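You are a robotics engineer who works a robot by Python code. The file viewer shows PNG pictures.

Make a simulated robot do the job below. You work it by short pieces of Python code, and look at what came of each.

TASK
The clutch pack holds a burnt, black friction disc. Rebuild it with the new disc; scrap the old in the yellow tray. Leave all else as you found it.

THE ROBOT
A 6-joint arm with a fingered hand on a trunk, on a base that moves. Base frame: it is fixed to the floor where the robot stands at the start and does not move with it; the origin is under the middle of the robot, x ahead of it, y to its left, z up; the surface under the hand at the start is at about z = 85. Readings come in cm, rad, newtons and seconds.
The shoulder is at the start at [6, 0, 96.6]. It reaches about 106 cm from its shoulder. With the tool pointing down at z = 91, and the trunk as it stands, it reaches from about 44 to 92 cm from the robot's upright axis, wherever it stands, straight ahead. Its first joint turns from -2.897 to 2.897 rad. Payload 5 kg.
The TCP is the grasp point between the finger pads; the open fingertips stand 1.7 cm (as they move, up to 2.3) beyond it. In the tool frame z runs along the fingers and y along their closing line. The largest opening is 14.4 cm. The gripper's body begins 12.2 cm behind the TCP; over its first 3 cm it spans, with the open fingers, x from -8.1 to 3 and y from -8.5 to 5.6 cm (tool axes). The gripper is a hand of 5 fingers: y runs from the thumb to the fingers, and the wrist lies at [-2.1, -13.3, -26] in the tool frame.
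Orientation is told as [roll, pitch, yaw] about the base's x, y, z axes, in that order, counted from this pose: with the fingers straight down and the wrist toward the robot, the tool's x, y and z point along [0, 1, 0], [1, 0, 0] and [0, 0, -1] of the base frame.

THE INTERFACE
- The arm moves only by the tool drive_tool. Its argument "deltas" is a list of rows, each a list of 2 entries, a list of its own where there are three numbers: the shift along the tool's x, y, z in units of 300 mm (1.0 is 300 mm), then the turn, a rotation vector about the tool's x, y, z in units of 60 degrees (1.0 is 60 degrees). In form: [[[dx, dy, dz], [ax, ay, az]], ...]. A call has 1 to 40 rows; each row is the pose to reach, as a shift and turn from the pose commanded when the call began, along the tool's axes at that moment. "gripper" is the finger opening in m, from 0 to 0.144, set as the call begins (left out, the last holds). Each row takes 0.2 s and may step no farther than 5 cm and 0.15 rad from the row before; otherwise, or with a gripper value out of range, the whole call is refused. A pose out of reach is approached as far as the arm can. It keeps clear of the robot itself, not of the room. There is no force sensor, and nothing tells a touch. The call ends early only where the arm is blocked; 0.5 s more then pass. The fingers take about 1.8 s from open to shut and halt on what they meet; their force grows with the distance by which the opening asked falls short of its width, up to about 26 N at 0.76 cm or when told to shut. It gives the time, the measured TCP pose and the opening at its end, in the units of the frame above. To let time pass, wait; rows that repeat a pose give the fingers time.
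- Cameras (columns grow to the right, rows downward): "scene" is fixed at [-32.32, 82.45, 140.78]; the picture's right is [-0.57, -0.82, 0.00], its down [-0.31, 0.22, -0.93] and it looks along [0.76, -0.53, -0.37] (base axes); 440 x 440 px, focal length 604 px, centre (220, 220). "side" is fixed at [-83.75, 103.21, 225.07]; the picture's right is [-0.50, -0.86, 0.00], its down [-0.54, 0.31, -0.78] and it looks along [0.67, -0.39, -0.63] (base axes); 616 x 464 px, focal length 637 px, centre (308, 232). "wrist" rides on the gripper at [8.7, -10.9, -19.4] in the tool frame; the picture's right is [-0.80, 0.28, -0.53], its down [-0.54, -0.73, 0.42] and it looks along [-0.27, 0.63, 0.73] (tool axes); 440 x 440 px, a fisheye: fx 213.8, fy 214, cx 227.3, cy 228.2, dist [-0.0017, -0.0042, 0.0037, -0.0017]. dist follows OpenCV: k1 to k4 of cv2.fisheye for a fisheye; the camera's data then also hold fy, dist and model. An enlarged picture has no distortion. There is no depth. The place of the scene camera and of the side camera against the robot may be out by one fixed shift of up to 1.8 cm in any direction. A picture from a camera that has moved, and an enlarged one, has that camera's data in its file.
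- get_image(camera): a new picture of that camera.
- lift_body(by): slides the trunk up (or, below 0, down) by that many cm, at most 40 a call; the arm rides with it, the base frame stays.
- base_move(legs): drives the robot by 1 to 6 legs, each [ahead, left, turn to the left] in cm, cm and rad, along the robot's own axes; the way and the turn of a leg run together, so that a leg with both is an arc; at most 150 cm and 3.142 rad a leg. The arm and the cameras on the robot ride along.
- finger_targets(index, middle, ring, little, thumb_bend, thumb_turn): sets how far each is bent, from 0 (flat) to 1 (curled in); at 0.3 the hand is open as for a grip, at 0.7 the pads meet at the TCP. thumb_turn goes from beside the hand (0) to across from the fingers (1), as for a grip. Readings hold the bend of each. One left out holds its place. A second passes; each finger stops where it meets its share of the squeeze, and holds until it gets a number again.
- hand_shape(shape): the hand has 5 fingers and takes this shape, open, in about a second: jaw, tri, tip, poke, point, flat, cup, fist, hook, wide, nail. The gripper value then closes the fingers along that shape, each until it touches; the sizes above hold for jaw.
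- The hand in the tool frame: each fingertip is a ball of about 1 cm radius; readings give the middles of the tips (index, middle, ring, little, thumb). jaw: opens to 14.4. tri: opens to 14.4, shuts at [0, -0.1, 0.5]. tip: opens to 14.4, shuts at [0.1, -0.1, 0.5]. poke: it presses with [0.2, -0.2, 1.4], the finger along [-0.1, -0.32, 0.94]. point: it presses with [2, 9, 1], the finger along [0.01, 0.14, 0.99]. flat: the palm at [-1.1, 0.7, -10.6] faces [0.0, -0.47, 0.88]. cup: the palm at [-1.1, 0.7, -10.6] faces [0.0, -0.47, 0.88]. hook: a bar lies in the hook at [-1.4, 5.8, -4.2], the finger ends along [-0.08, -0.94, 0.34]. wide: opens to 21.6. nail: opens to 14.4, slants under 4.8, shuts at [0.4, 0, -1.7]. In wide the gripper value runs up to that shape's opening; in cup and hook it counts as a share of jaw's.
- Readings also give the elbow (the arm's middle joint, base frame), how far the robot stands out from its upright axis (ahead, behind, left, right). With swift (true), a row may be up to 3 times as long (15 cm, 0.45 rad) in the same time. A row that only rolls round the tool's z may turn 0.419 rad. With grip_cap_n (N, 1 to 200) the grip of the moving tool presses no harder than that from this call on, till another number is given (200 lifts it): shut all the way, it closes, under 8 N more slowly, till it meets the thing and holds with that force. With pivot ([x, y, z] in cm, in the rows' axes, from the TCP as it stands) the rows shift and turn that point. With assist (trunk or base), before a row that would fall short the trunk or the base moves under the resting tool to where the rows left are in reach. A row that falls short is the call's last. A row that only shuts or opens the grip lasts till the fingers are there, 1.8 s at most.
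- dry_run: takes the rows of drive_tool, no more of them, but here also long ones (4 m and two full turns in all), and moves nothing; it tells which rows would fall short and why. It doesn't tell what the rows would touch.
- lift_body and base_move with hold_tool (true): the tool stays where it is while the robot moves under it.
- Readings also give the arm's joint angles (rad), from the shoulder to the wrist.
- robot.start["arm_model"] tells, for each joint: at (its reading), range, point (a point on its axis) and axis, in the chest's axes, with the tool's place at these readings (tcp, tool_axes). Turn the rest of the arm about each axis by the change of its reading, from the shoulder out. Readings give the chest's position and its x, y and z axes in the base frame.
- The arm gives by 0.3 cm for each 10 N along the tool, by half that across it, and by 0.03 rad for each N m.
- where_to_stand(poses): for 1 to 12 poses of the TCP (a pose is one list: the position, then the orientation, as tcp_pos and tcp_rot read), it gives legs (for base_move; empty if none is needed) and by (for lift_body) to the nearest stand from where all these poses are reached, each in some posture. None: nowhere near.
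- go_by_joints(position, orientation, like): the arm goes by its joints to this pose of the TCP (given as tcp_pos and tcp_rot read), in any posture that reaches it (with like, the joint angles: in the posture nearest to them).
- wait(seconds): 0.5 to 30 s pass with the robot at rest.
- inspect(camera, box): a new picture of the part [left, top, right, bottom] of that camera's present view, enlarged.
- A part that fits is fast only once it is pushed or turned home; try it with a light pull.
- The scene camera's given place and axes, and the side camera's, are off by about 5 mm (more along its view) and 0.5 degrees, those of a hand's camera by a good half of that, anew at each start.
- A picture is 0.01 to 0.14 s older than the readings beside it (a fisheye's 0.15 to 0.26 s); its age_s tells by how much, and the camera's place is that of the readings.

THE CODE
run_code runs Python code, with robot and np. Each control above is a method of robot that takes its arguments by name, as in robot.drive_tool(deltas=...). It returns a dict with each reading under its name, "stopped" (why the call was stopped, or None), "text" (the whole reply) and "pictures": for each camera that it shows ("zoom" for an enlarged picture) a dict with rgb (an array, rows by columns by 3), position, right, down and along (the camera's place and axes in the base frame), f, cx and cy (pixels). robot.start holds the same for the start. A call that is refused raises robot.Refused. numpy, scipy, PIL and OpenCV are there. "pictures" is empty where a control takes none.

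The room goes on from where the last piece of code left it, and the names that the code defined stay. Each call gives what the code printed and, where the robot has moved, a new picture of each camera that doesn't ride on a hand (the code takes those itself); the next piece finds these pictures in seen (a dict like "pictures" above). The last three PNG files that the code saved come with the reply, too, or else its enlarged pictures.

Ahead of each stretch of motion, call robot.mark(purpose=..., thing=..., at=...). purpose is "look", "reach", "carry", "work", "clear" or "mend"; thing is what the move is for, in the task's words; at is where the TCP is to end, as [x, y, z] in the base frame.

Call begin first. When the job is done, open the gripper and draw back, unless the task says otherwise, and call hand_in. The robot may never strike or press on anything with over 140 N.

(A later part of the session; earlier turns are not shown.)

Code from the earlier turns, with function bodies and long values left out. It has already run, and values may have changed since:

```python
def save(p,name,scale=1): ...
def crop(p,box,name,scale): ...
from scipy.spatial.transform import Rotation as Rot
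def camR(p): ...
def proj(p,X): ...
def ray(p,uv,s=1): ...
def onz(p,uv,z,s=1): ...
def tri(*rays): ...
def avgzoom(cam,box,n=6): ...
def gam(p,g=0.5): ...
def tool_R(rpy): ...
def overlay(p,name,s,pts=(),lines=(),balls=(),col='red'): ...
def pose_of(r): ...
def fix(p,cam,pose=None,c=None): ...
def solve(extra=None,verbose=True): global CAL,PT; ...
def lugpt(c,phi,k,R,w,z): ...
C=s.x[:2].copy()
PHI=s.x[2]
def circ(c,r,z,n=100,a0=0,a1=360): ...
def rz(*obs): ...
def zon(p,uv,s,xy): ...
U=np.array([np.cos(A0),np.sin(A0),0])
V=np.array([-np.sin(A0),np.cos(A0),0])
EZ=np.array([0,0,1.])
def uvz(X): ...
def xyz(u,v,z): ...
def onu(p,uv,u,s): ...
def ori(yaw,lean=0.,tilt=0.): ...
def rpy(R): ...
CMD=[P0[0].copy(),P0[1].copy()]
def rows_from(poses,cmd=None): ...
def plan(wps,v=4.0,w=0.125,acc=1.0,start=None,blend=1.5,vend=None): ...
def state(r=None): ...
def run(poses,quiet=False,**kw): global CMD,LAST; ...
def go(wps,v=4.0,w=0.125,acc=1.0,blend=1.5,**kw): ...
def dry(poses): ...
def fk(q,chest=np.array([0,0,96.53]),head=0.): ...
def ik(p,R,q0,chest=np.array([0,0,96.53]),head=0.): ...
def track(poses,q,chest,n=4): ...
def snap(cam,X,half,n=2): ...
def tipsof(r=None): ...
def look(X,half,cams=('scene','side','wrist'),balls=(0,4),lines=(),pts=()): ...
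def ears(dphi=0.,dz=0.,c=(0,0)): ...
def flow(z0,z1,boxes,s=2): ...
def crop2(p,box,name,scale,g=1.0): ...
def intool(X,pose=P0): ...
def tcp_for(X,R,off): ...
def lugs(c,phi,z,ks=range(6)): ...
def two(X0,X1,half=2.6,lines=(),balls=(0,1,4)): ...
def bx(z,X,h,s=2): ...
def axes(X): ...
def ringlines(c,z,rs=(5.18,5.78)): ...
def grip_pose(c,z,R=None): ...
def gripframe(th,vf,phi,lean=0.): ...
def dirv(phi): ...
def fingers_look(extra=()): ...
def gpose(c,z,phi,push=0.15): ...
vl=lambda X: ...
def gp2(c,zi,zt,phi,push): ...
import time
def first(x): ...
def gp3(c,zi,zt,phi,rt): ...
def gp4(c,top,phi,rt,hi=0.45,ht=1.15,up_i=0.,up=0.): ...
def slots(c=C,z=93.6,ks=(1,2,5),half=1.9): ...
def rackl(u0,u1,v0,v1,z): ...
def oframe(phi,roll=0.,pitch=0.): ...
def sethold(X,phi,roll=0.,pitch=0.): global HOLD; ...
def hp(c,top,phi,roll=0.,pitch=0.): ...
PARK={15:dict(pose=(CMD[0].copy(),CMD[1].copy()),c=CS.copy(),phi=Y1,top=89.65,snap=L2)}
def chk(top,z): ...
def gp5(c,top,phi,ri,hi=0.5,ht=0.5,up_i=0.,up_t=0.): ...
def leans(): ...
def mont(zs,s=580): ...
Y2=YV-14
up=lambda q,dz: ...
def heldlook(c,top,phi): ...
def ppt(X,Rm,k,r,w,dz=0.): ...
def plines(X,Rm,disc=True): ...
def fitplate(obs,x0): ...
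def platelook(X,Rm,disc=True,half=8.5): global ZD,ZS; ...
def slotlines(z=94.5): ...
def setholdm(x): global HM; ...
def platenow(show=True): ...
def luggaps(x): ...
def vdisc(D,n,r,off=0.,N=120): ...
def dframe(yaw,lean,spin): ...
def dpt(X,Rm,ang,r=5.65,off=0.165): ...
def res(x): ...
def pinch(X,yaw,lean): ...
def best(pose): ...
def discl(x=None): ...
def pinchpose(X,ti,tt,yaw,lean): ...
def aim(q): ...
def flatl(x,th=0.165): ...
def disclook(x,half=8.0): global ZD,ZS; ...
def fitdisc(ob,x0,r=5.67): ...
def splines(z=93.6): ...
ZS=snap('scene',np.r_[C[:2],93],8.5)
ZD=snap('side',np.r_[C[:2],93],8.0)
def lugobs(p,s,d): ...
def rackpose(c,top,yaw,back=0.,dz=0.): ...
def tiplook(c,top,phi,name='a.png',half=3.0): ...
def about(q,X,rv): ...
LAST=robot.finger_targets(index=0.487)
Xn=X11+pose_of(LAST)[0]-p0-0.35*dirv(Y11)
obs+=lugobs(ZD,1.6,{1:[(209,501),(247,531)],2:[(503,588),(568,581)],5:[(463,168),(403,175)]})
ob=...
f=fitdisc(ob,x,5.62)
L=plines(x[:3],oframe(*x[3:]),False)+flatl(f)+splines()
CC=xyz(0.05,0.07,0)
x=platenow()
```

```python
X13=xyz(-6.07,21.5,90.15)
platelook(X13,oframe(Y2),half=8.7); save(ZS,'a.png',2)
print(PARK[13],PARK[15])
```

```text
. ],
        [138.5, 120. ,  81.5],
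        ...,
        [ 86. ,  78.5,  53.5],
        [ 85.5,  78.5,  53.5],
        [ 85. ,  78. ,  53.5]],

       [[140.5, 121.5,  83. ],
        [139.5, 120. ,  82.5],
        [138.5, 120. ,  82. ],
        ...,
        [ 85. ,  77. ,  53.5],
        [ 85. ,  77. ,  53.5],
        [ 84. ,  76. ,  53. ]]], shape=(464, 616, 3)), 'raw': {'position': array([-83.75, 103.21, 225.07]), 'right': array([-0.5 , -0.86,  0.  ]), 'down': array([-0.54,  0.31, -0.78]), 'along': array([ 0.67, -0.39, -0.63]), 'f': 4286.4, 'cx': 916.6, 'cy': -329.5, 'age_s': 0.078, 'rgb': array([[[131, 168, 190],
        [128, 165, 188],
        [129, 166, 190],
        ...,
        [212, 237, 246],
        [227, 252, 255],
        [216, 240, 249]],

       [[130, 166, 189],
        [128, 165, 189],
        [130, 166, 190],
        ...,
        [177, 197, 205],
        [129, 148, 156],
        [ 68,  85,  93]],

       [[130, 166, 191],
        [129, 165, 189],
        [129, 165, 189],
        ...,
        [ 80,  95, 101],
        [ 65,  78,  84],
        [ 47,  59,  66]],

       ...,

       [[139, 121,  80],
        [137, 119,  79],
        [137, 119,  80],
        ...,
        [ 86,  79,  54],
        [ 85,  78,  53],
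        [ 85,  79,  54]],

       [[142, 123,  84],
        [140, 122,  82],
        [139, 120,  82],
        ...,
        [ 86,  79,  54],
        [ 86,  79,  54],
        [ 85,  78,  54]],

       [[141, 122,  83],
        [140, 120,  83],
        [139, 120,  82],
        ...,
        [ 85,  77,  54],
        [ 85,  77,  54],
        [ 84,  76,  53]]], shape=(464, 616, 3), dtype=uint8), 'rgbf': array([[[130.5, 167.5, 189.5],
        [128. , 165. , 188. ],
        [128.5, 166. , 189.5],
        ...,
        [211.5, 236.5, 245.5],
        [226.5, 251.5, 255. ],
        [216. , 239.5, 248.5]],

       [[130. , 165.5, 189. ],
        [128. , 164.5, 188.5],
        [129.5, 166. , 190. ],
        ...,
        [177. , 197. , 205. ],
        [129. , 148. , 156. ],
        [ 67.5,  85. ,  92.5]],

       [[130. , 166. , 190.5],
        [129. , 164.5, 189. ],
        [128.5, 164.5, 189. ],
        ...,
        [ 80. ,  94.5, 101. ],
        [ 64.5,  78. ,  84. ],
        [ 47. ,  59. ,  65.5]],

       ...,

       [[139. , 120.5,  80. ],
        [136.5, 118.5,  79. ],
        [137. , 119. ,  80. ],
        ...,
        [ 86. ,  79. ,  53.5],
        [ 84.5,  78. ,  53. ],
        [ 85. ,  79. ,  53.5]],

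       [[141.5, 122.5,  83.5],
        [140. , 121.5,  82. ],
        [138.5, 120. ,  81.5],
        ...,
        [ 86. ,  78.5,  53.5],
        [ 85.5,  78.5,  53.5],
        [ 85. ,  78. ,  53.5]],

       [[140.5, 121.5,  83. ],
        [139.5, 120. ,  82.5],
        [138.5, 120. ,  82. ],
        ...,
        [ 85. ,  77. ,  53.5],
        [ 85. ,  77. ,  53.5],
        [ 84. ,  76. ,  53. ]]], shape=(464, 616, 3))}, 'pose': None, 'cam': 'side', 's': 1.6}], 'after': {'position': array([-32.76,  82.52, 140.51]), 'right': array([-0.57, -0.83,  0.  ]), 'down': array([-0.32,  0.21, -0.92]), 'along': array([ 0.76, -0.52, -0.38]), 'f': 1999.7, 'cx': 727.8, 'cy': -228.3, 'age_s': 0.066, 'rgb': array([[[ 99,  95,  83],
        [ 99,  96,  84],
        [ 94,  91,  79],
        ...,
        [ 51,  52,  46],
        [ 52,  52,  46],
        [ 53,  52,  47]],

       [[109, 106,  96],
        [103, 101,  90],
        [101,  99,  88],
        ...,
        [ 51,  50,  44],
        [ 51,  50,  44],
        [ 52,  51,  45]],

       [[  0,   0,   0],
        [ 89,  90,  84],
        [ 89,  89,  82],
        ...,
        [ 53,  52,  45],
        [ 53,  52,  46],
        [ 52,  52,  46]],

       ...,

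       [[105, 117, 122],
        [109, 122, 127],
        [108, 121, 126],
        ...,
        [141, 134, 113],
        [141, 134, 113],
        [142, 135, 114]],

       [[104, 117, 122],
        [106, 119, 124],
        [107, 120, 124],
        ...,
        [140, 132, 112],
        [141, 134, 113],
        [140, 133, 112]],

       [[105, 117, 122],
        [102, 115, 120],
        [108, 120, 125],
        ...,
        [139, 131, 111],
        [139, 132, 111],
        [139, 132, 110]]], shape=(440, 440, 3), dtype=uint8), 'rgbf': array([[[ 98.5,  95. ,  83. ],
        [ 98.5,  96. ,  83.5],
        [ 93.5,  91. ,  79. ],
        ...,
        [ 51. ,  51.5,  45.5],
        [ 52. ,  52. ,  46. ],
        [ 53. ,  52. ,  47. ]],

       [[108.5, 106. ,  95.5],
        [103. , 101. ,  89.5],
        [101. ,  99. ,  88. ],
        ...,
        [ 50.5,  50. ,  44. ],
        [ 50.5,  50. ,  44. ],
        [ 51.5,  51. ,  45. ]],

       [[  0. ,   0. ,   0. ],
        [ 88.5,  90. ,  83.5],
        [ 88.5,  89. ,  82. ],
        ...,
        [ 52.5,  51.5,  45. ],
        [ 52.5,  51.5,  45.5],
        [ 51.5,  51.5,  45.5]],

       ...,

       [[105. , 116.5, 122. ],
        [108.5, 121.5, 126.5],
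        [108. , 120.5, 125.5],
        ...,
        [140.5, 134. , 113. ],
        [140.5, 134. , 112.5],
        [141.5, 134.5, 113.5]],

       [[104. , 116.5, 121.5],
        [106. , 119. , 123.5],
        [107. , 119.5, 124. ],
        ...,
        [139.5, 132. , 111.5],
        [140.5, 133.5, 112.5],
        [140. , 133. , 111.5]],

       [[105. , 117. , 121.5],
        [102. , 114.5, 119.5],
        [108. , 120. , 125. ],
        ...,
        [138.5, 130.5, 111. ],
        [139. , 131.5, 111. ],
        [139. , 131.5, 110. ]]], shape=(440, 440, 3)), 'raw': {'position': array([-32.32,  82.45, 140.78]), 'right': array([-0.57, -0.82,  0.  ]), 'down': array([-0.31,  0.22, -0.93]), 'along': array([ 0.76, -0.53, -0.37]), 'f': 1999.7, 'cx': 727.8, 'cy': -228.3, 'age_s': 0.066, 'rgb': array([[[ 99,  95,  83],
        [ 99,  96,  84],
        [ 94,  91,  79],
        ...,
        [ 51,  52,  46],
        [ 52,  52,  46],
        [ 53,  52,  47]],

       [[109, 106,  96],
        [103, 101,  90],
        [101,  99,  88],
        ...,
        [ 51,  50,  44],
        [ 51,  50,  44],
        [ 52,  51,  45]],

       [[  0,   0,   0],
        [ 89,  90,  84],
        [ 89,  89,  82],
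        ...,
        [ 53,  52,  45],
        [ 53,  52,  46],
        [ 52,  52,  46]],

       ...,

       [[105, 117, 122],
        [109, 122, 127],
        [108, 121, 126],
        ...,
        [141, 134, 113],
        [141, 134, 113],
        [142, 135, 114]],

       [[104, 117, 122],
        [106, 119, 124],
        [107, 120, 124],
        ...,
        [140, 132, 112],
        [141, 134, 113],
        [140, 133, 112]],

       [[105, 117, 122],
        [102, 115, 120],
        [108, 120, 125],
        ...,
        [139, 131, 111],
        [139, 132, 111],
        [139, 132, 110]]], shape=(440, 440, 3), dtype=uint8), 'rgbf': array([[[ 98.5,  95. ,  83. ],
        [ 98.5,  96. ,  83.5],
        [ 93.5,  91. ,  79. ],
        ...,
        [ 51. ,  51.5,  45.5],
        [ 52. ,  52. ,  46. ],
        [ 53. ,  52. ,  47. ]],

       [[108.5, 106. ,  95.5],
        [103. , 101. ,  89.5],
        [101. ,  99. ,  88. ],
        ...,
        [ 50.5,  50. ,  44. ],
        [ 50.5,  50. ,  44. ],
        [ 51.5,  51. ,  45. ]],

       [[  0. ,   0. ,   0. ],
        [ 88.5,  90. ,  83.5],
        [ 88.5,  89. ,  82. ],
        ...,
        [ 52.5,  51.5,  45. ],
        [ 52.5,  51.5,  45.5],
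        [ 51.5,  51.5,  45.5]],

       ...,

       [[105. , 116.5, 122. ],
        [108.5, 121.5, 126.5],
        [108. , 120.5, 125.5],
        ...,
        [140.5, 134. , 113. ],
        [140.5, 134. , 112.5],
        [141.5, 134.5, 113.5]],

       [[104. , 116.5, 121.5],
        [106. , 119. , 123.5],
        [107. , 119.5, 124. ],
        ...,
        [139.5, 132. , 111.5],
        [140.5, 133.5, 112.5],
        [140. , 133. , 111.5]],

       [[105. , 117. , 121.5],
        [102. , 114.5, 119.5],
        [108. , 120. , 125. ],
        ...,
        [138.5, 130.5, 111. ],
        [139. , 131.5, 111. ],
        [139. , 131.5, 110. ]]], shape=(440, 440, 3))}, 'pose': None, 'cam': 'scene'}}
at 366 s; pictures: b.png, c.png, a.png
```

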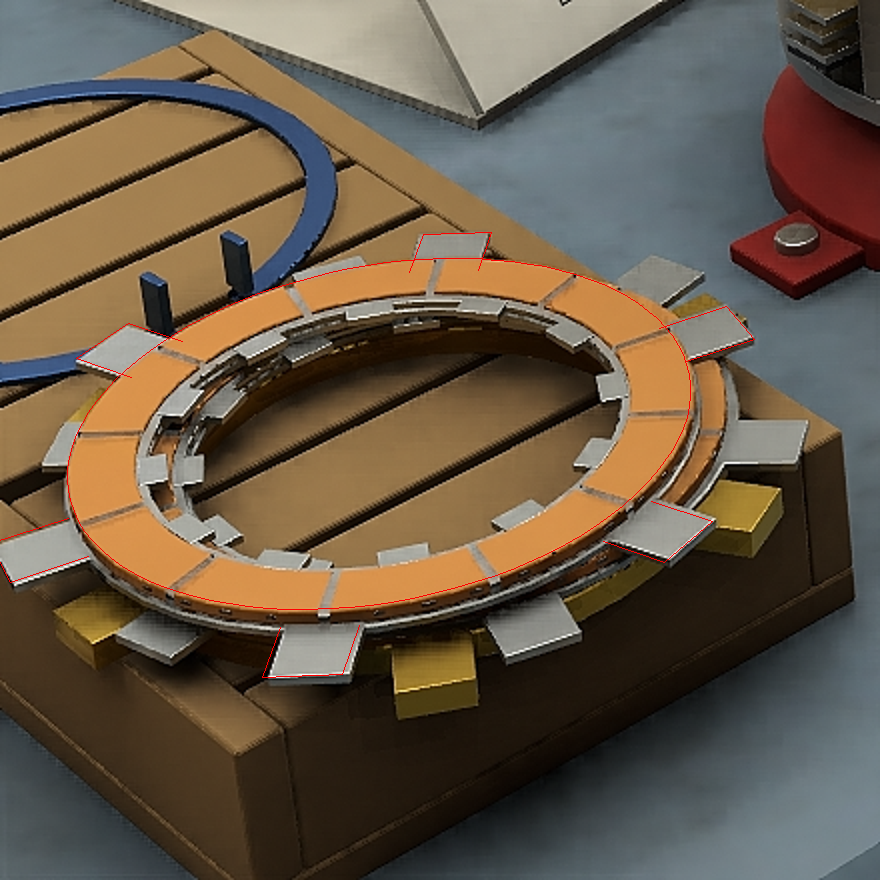

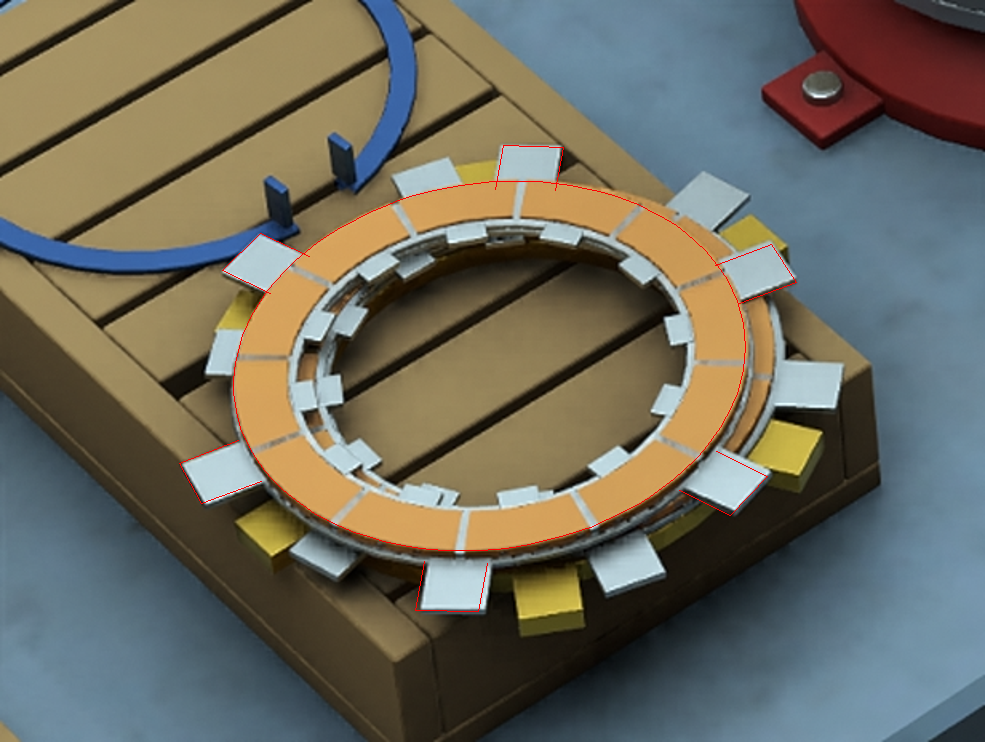

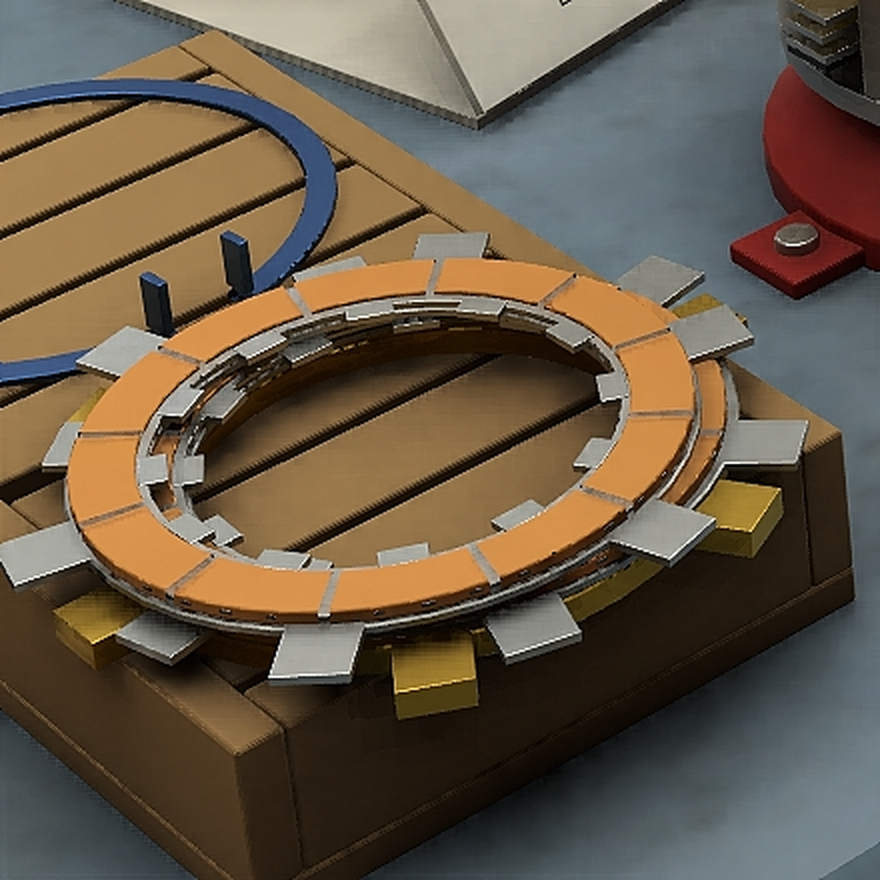

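```python
for k in (13,15):
    p,R=PARK[k]['pose']; print(k,'thumb',uvz(p+R@np.array([0,-9.45,-0.43])),'index',uvz(p+R@np.array([0.9,5.9,0.6])),PARK[k]['top'])
TH=np.array([0,-9.42,-0.40]); IX=np.array([0.95,6.25,0.68])
def rgrip(c,top,yaw,rt=8.05,dt=0.65,di=0.7,dz=0.,err=(-0.05,0,-0.26)):
    R,_=gripframe(TH,IX,yaw+0.3); R=Rot.from_rotvec(dirv(yaw+90)*(di-dt)/15.7).as_matrix()@R
    X=np.r_[c[:2],top-dt+dz]-rt*dirv(yaw)
    return X-R@TH+err[0]*U+err[1]*V+err[2]*EZ,R
q=rgrip(X13,90.15,89.1); print(uvz(q[0]+q[1]@TH),uvz(q[0]+q[1]@IX))
robot.mark(purpose='carry',thing='steel plate with its friction disc, back into the drum',at=list(map(float,hp(C,92.0,PHI)[0])))
go([hp(CC,92.05,PHI+0.1,-0.2,0.6)],v=0.5,acc=0.4,quiet=True); platenow()
q1=(CMD[0]-0.6*dirv(PHI),CMD[1]); q2=up(q1,2.2)
robot.mark(purpose='clear',thing='steel plate',at=list(map(float,q2[0])))
run([tuple(CMD)]*4+plan([q1,q2],v=1.2,acc=0.6,blend=0.2),gripper=0.171)
platelook(np.r_[C[:2],91.6],oframe(PHI))
slots(z=91.6).save('a.png')
```

```text
13 thumb [-7.92 14.   88.8 ] index [-4.16 28.95 88.81] 90.15
15 thumb [-4.36 13.9  88.95] index [-7.86 28.9  88.57] 89.65
[-8.   13.67 89.24] [-4.41 28.99 89.19]
plate by readings [ 0.03  0.15 92.25] [42.69 -0.27  0.99]
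t 370.0 tcp uvz [ 0.94  0.01 94.26] err [ 0.12  0.11 -0.4 ] rot err deg [-0.11  0.19  0.14] w 17.19 stopped None
 tips uvz [[8.99, 5.03, 95.44], [10.21, 2.91, 95.34], [11.29, 0.88, 95.94], [11.63, -1.25, 98.72], [-7.66, -4.4, 93.98]]
 tool [[0.82, 9.52, -0.39], [-1.62, 9.64, -0.26], [-3.93, 9.73, -0.83], [-6.01, 9.3, -3.63], [-0.03, -9.65, -0.53]] [0.26, 0.25, 0.24, 0.18, 0.0, 1.0] q [-0.712, 0.098, 0.0, 1.871, -0.185, 0.511, -0.07]
at 370 s; pictures: scene, side, b.png, c.png, a.png
```

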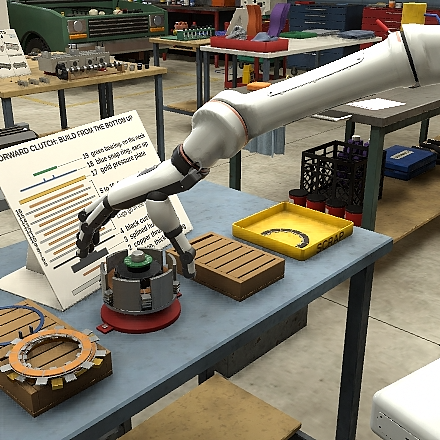

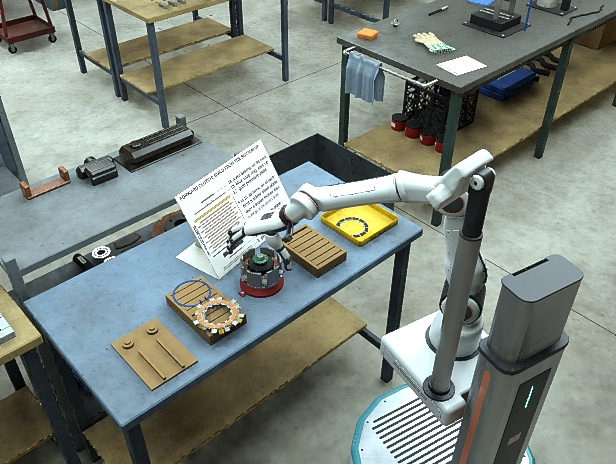

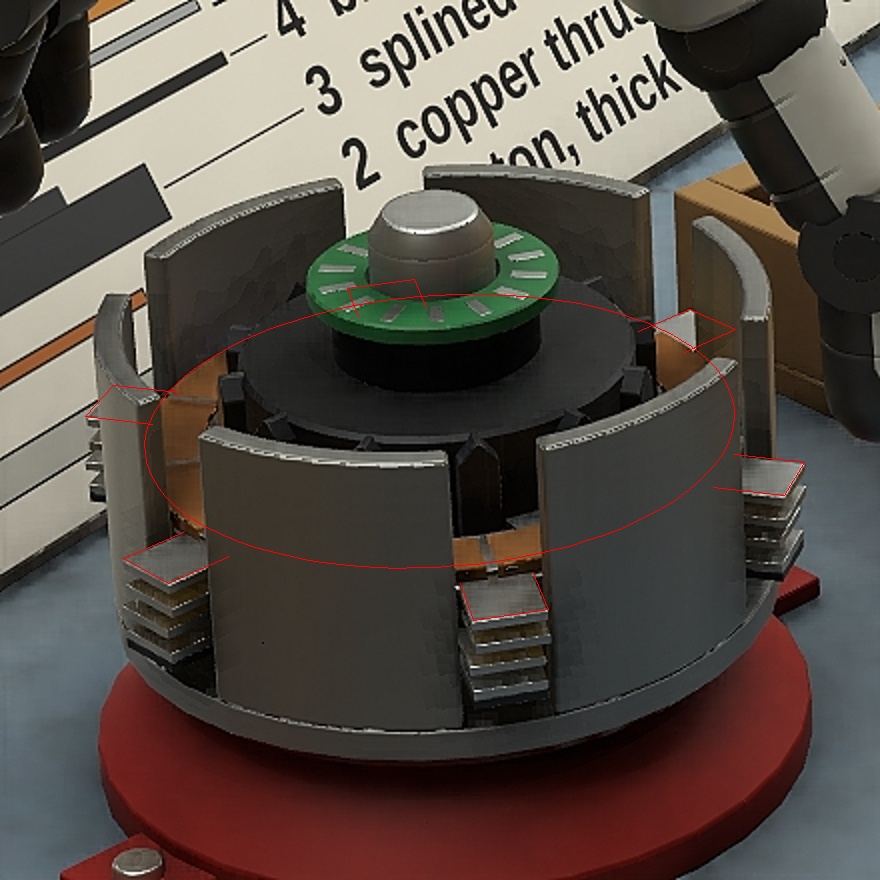

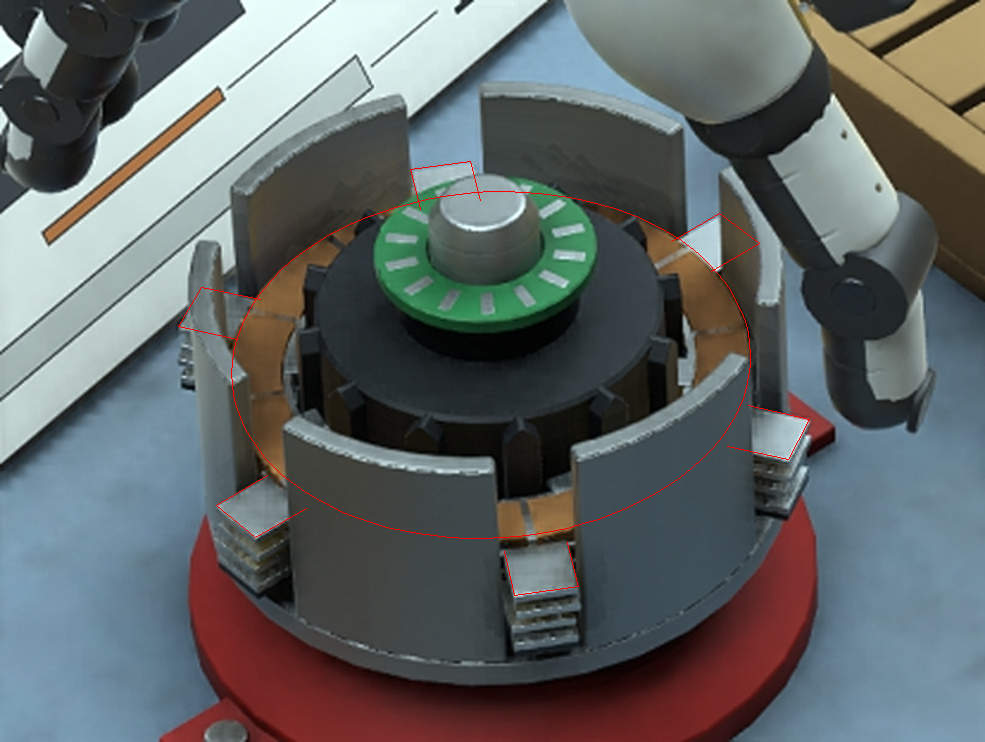

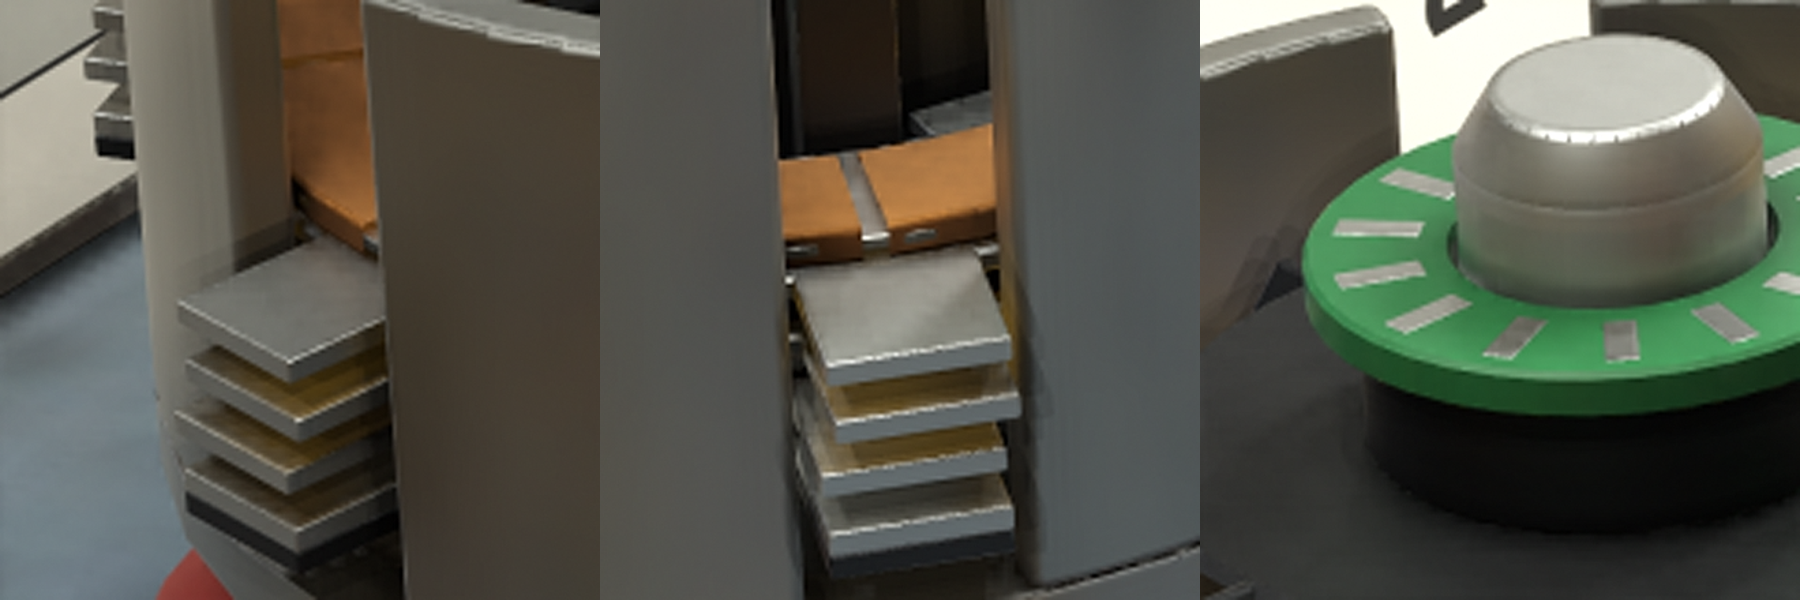

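```python
c13=xyz(-6.09,21.47,0); Y13=89.1; T13=90.15
def toRack(c,top,yaw,**kw):
    g=rgrip(c,top,yaw,**kw); kw2=dict(kw); kw2['rt']=8.6
    wps=[up(tuple(CMD),2.6),rgrip(c,top,yaw,dz=5.0,**kw2),rgrip(c,top,yaw,dz=0.6,**kw2)+(1.8,),g+(0.8,)]
    P=plan(wps,v=4,w=0.125,acc=1.0,blend=0.8)
    tips=np.array([[0.9,9.2,0],[-1.7,9.2,0],[-3.9,9.4,-0.6],[-6,8.6,-3.2],[0,-9.5,-0.5]])
    cl=min(max(np.linalg.norm(t[:2]-C[:2])-7.45,t[2]-95.5) for p,R in P for t in p+tips@R.T); print('least clearance to the drum',round(cl,2)); assert cl>0.3
    robot.mark(purpose='reach',thing='steel plate with its friction disc (top pair on the rack)',at=list(map(float,g[0])))
    run(P,gripper=0.165)
    tiplook(c,top,yaw); save(snap('side',np.r_[c[:2],top],10),'b.png',1.6)
toRack(c13,T13,Y13,rt=8.12,dt=0.65,di=0.72)
```

```text
least clearance to the drum 0.53
t 373.4 tcp uvz [-5.51 22.6  89.55] err [ 0.18  0.01 -0.1 ] rot err deg [ 0.24 -0.09  0.4 ] w 16.62 stopped None
 tips uvz [[-3.59, 31.51, 90.3], [-1.29, 31.01, 90.17], [0.96, 30.38, 90.73], [2.86, 29.21, 93.46], [-8.26, 13.67, 89.39]]
 tool [[0.78, 9.11, -0.2], [-1.57, 9.3, -0.06], [-3.9, 9.39, -0.62], [-6.06, 9.0, -3.38], [0.01, -9.33, -0.4]] [0.27, 0.26, 0.25, 0.22, 0.06, 0.97] q [-0.92, 0.476, 0.0, 1.464, 0.405, 0.778, -1.157]
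index r 10.34 side -0.09 depth -0.15
thumb r -8.09 side 0.29 depth 0.76
at 373 s; pictures: scene, side, a.png, b.png
```

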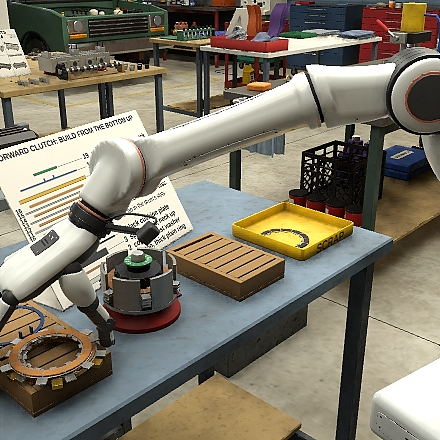

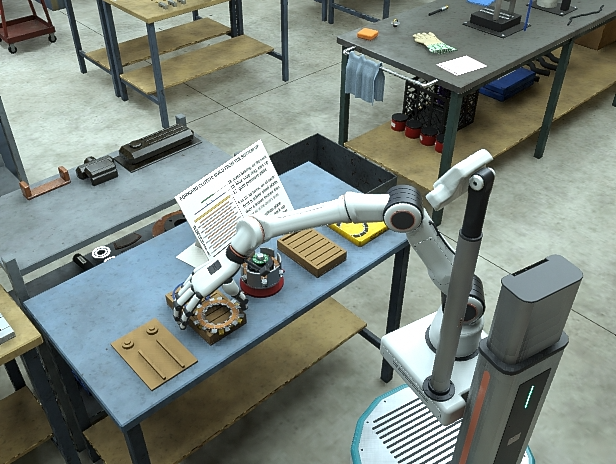

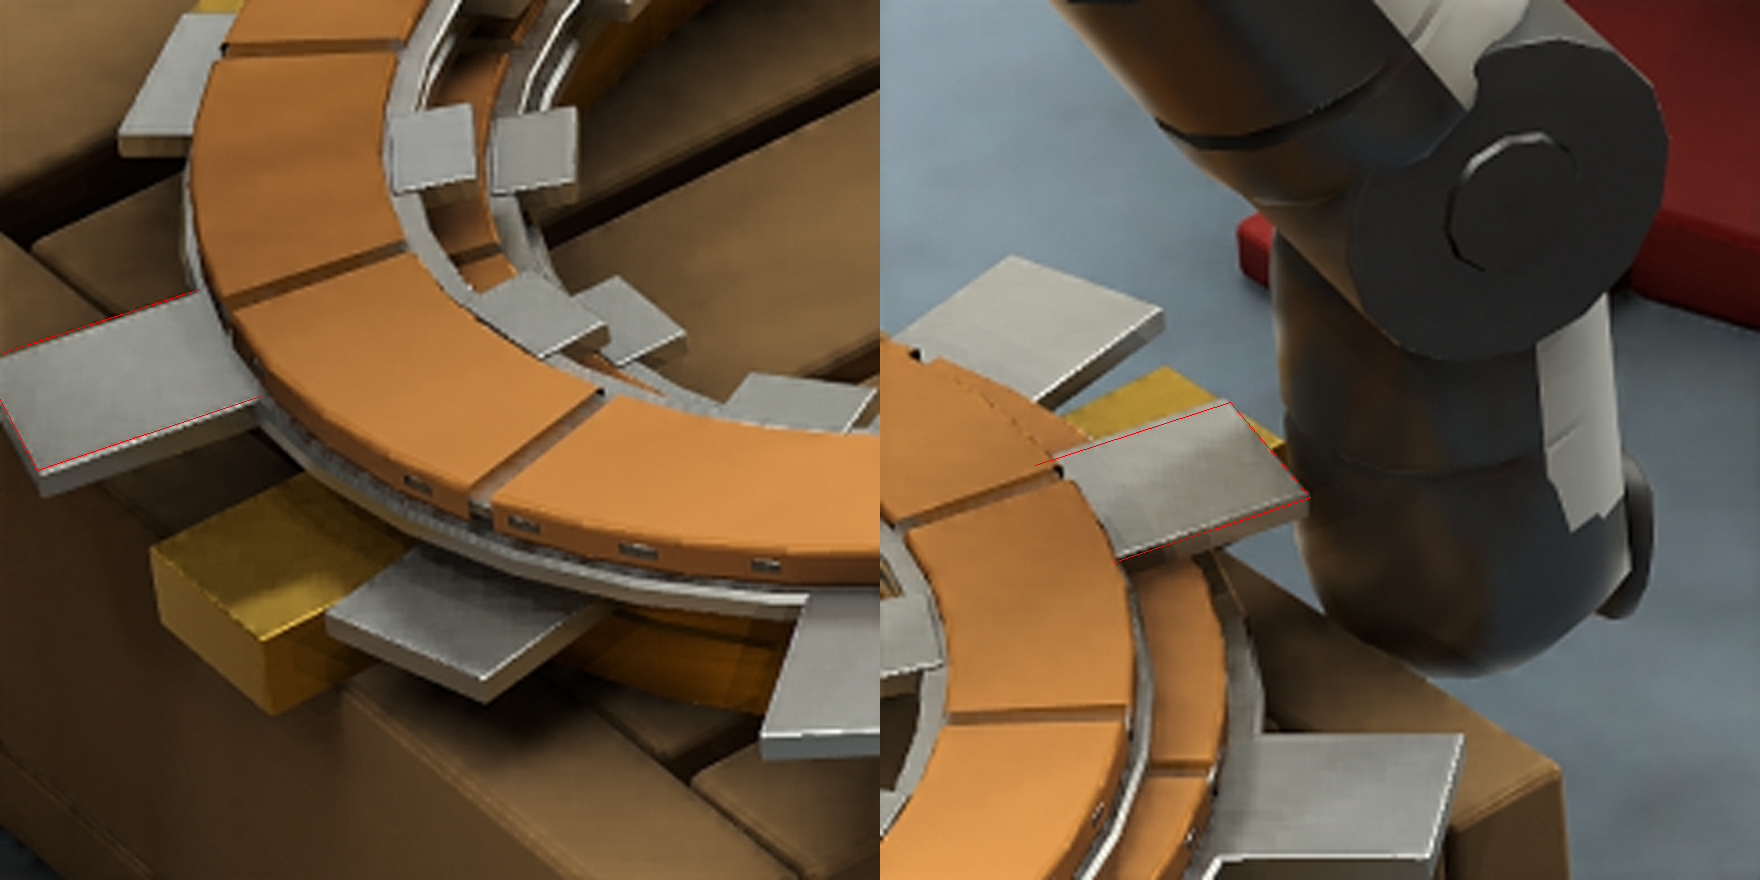

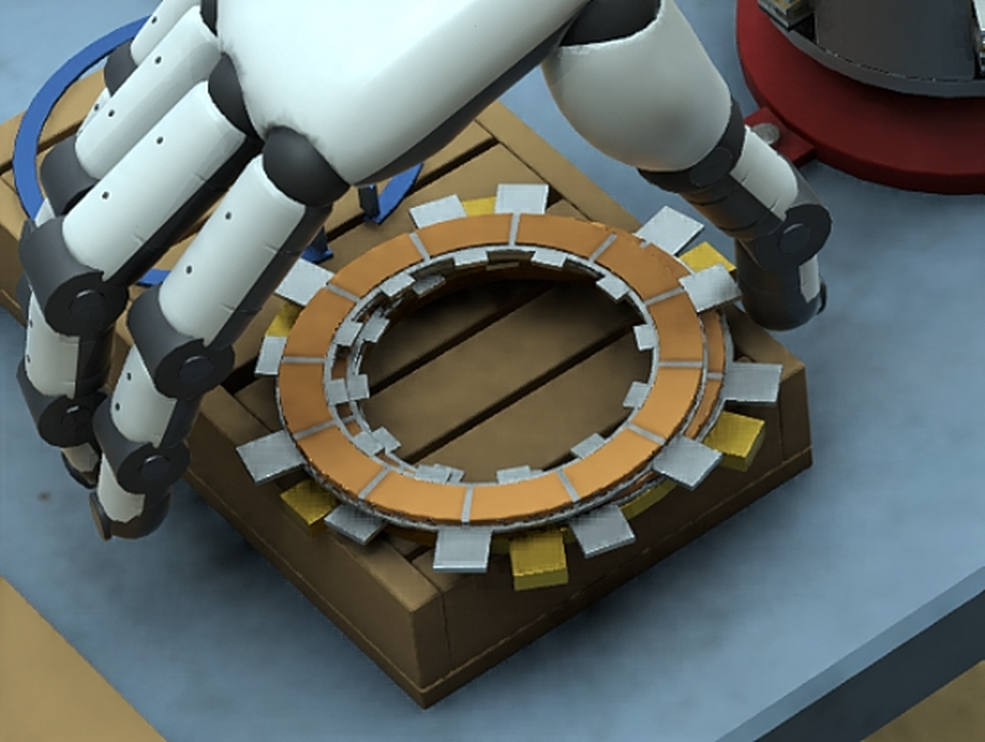

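```python
go([(CMD[0]-0.17*dirv(Y13+90)+0.05*dirv(Y13)+0.05*EZ,CMD[1])],v=0.3,acc=0.3,quiet=True)
def closeon(c,top,yaw):
    global LAST
    LAST=robot.finger_targets(index=0.437)
    snap('scene',np.r_[c[:2],top],3,n=1); time.sleep(1)
    LAST=robot.wait(seconds=0.5); state()
    tiplook(c,top,yaw); save(snap('side',np.r_[c[:2],top],10),'b.png',1.6)
closeon(c13,T13,Y13)
```

```text
t 376.2 tcp uvz [-5.17 22.55 89.71] err [ 0.02  0.06 -0.21] rot err deg [ 0.15 -0.18  0.27] w 14.28 stopped None
 tips uvz [[-4.25, 28.61, 89.58], [-0.97, 30.97, 90.33], [1.28, 30.35, 90.89], [3.19, 29.18, 93.62], [-7.95, 13.27, 89.53]]
 tool [[0.88, 6.04, 0.5], [-1.57, 9.3, -0.06], [-3.9, 9.39, -0.62], [-6.06, 9.0, -3.38], [-0.05, -9.68, -0.41]] [0.42, 0.26, 0.25, 0.22, 0.04, 0.97] q [-0.918, 0.482, 0.0, 1.456, 0.405, 0.782, -1.159]
index r 7.37 side -0.12 depth 0.57
thumb r -8.41 side -0.11 depth 0.62
at 376 s; pictures: scene, side, a.png, b.png
```

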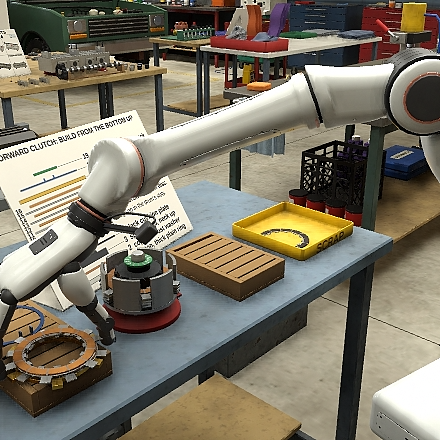

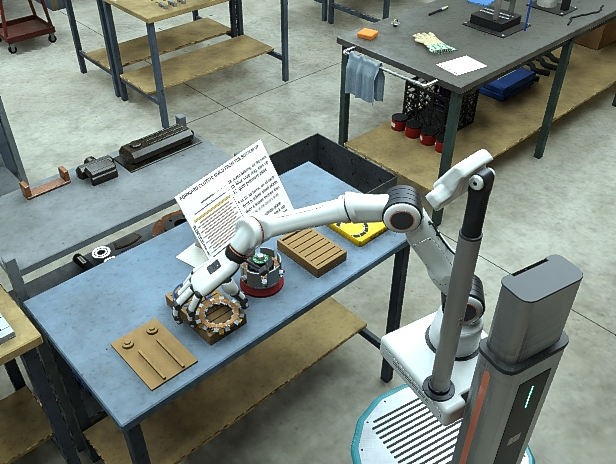

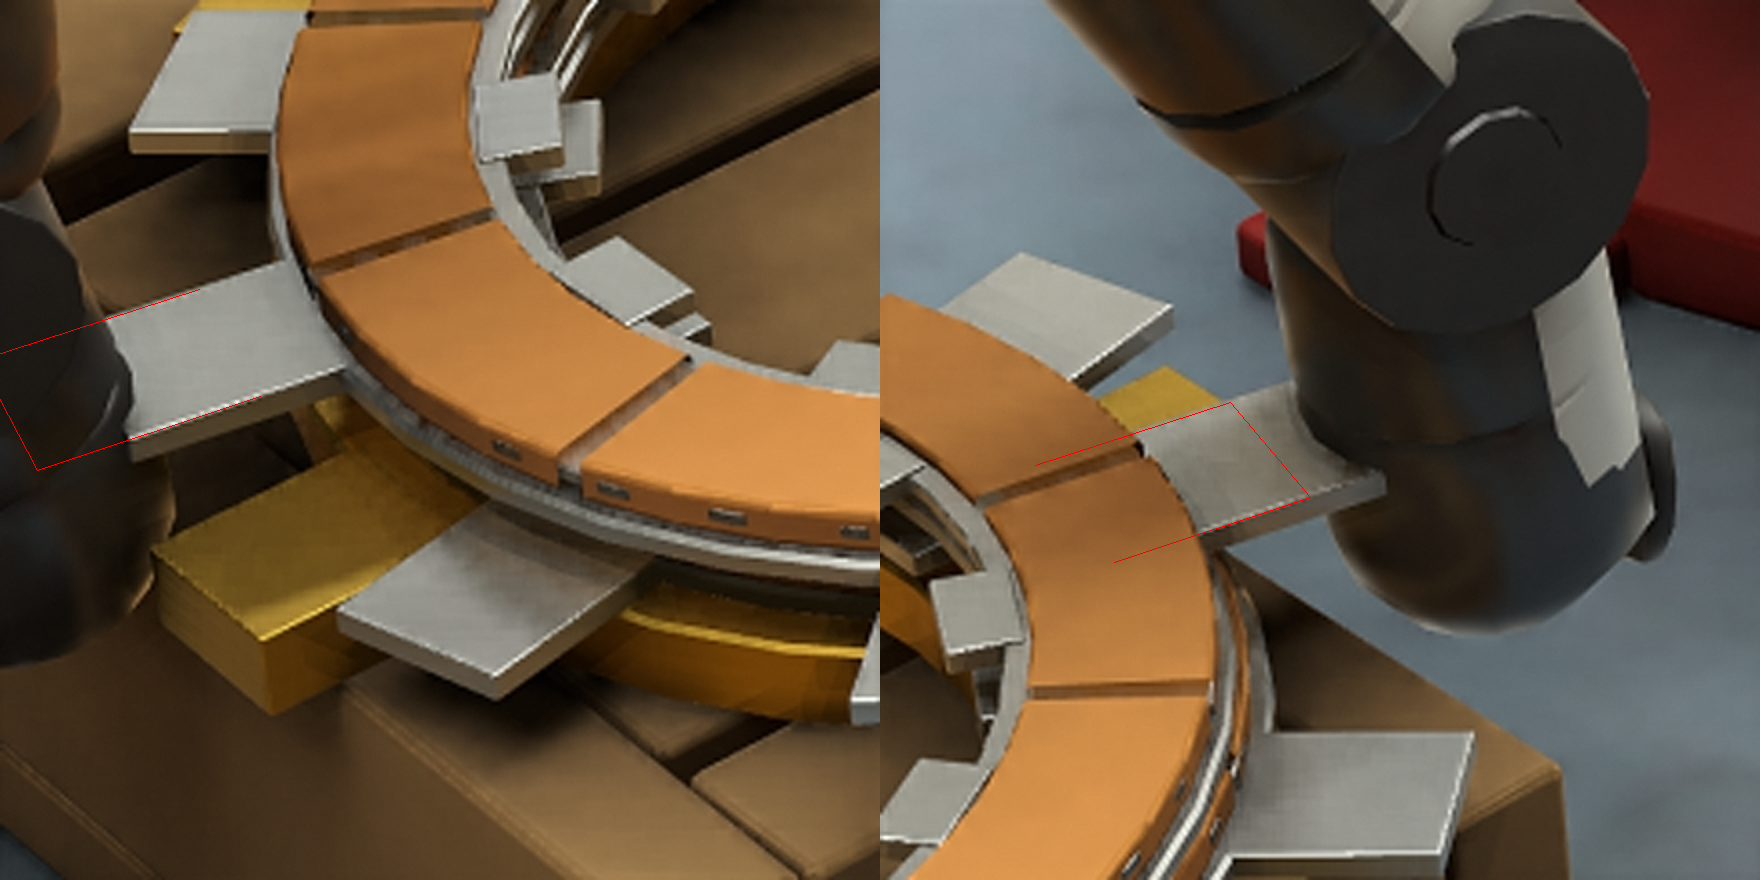

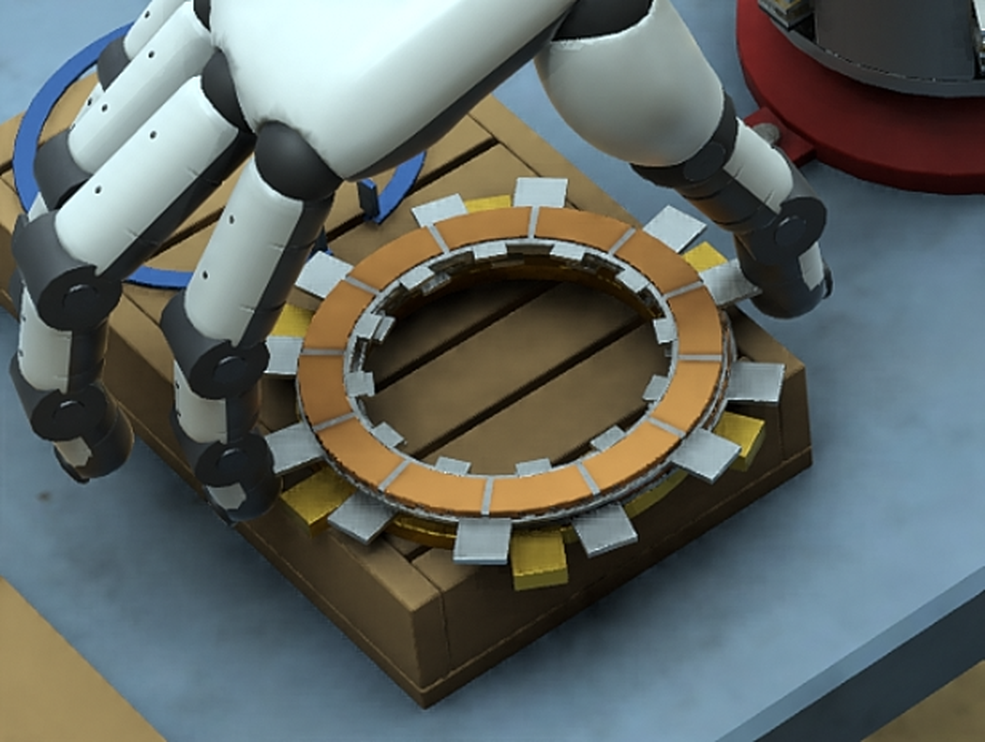

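```python
def liftoff(X,yaw,h=2.5):
    global LAST,Xn
    LAST=robot.finger_targets(index=0.487)
    snap('scene',X,3,n=1); time.sleep(1)
    robot.mark(purpose='carry',thing='steel plate with its friction disc, back into the drum',at=list(map(float,np.r_[C[:2]+1.6*dirv(PHI)[:2],92.0])))
    p0=pose_of(LAST)[0]
    go([up(tuple(CMD),0.6)+(0.5,),up(tuple(CMD),h)+(1.0,)],v=1.0,acc=0.4,blend=0.1)
    Xn=X+pose_of(LAST)[0]-p0
    platelook(Xn,oframe(yaw),half=8.7); tiplook(Xn,Xn[2],yaw)
liftoff(np.r_[c13[:2],T13]-0.62*dirv(Y13),Y13)
```

```text
t 378.4 tcp uvz [-5.14 22.67 92.23] err [-0.02 -0.05 -0.23] rot err deg [-0.07 -0.11  0.33] w 14.26 stopped None
 tips uvz [[-4.21, 28.72, 92.13], [-0.92, 31.08, 92.89], [1.32, 30.45, 93.45], [3.23, 29.27, 96.18], [-7.92, 13.39, 92.01]]
 tool [[0.88, 6.04, 0.5], [-1.57, 9.3, -0.06], [-3.9, 9.39, -0.62], [-6.06, 9.0, -3.38], [-0.05, -9.68, -0.41]] [0.43, 0.26, 0.25, 0.22, 0.03, 0.97] q [-0.918, 0.464, 0.0, 1.422, 0.358, 0.831, -1.127]
index r 7.99 side -0.13 depth 0.54
thumb r -7.78 side -0.1 depth 0.66
at 378 s; pictures: scene, side, b.png, c.png, a.png
```

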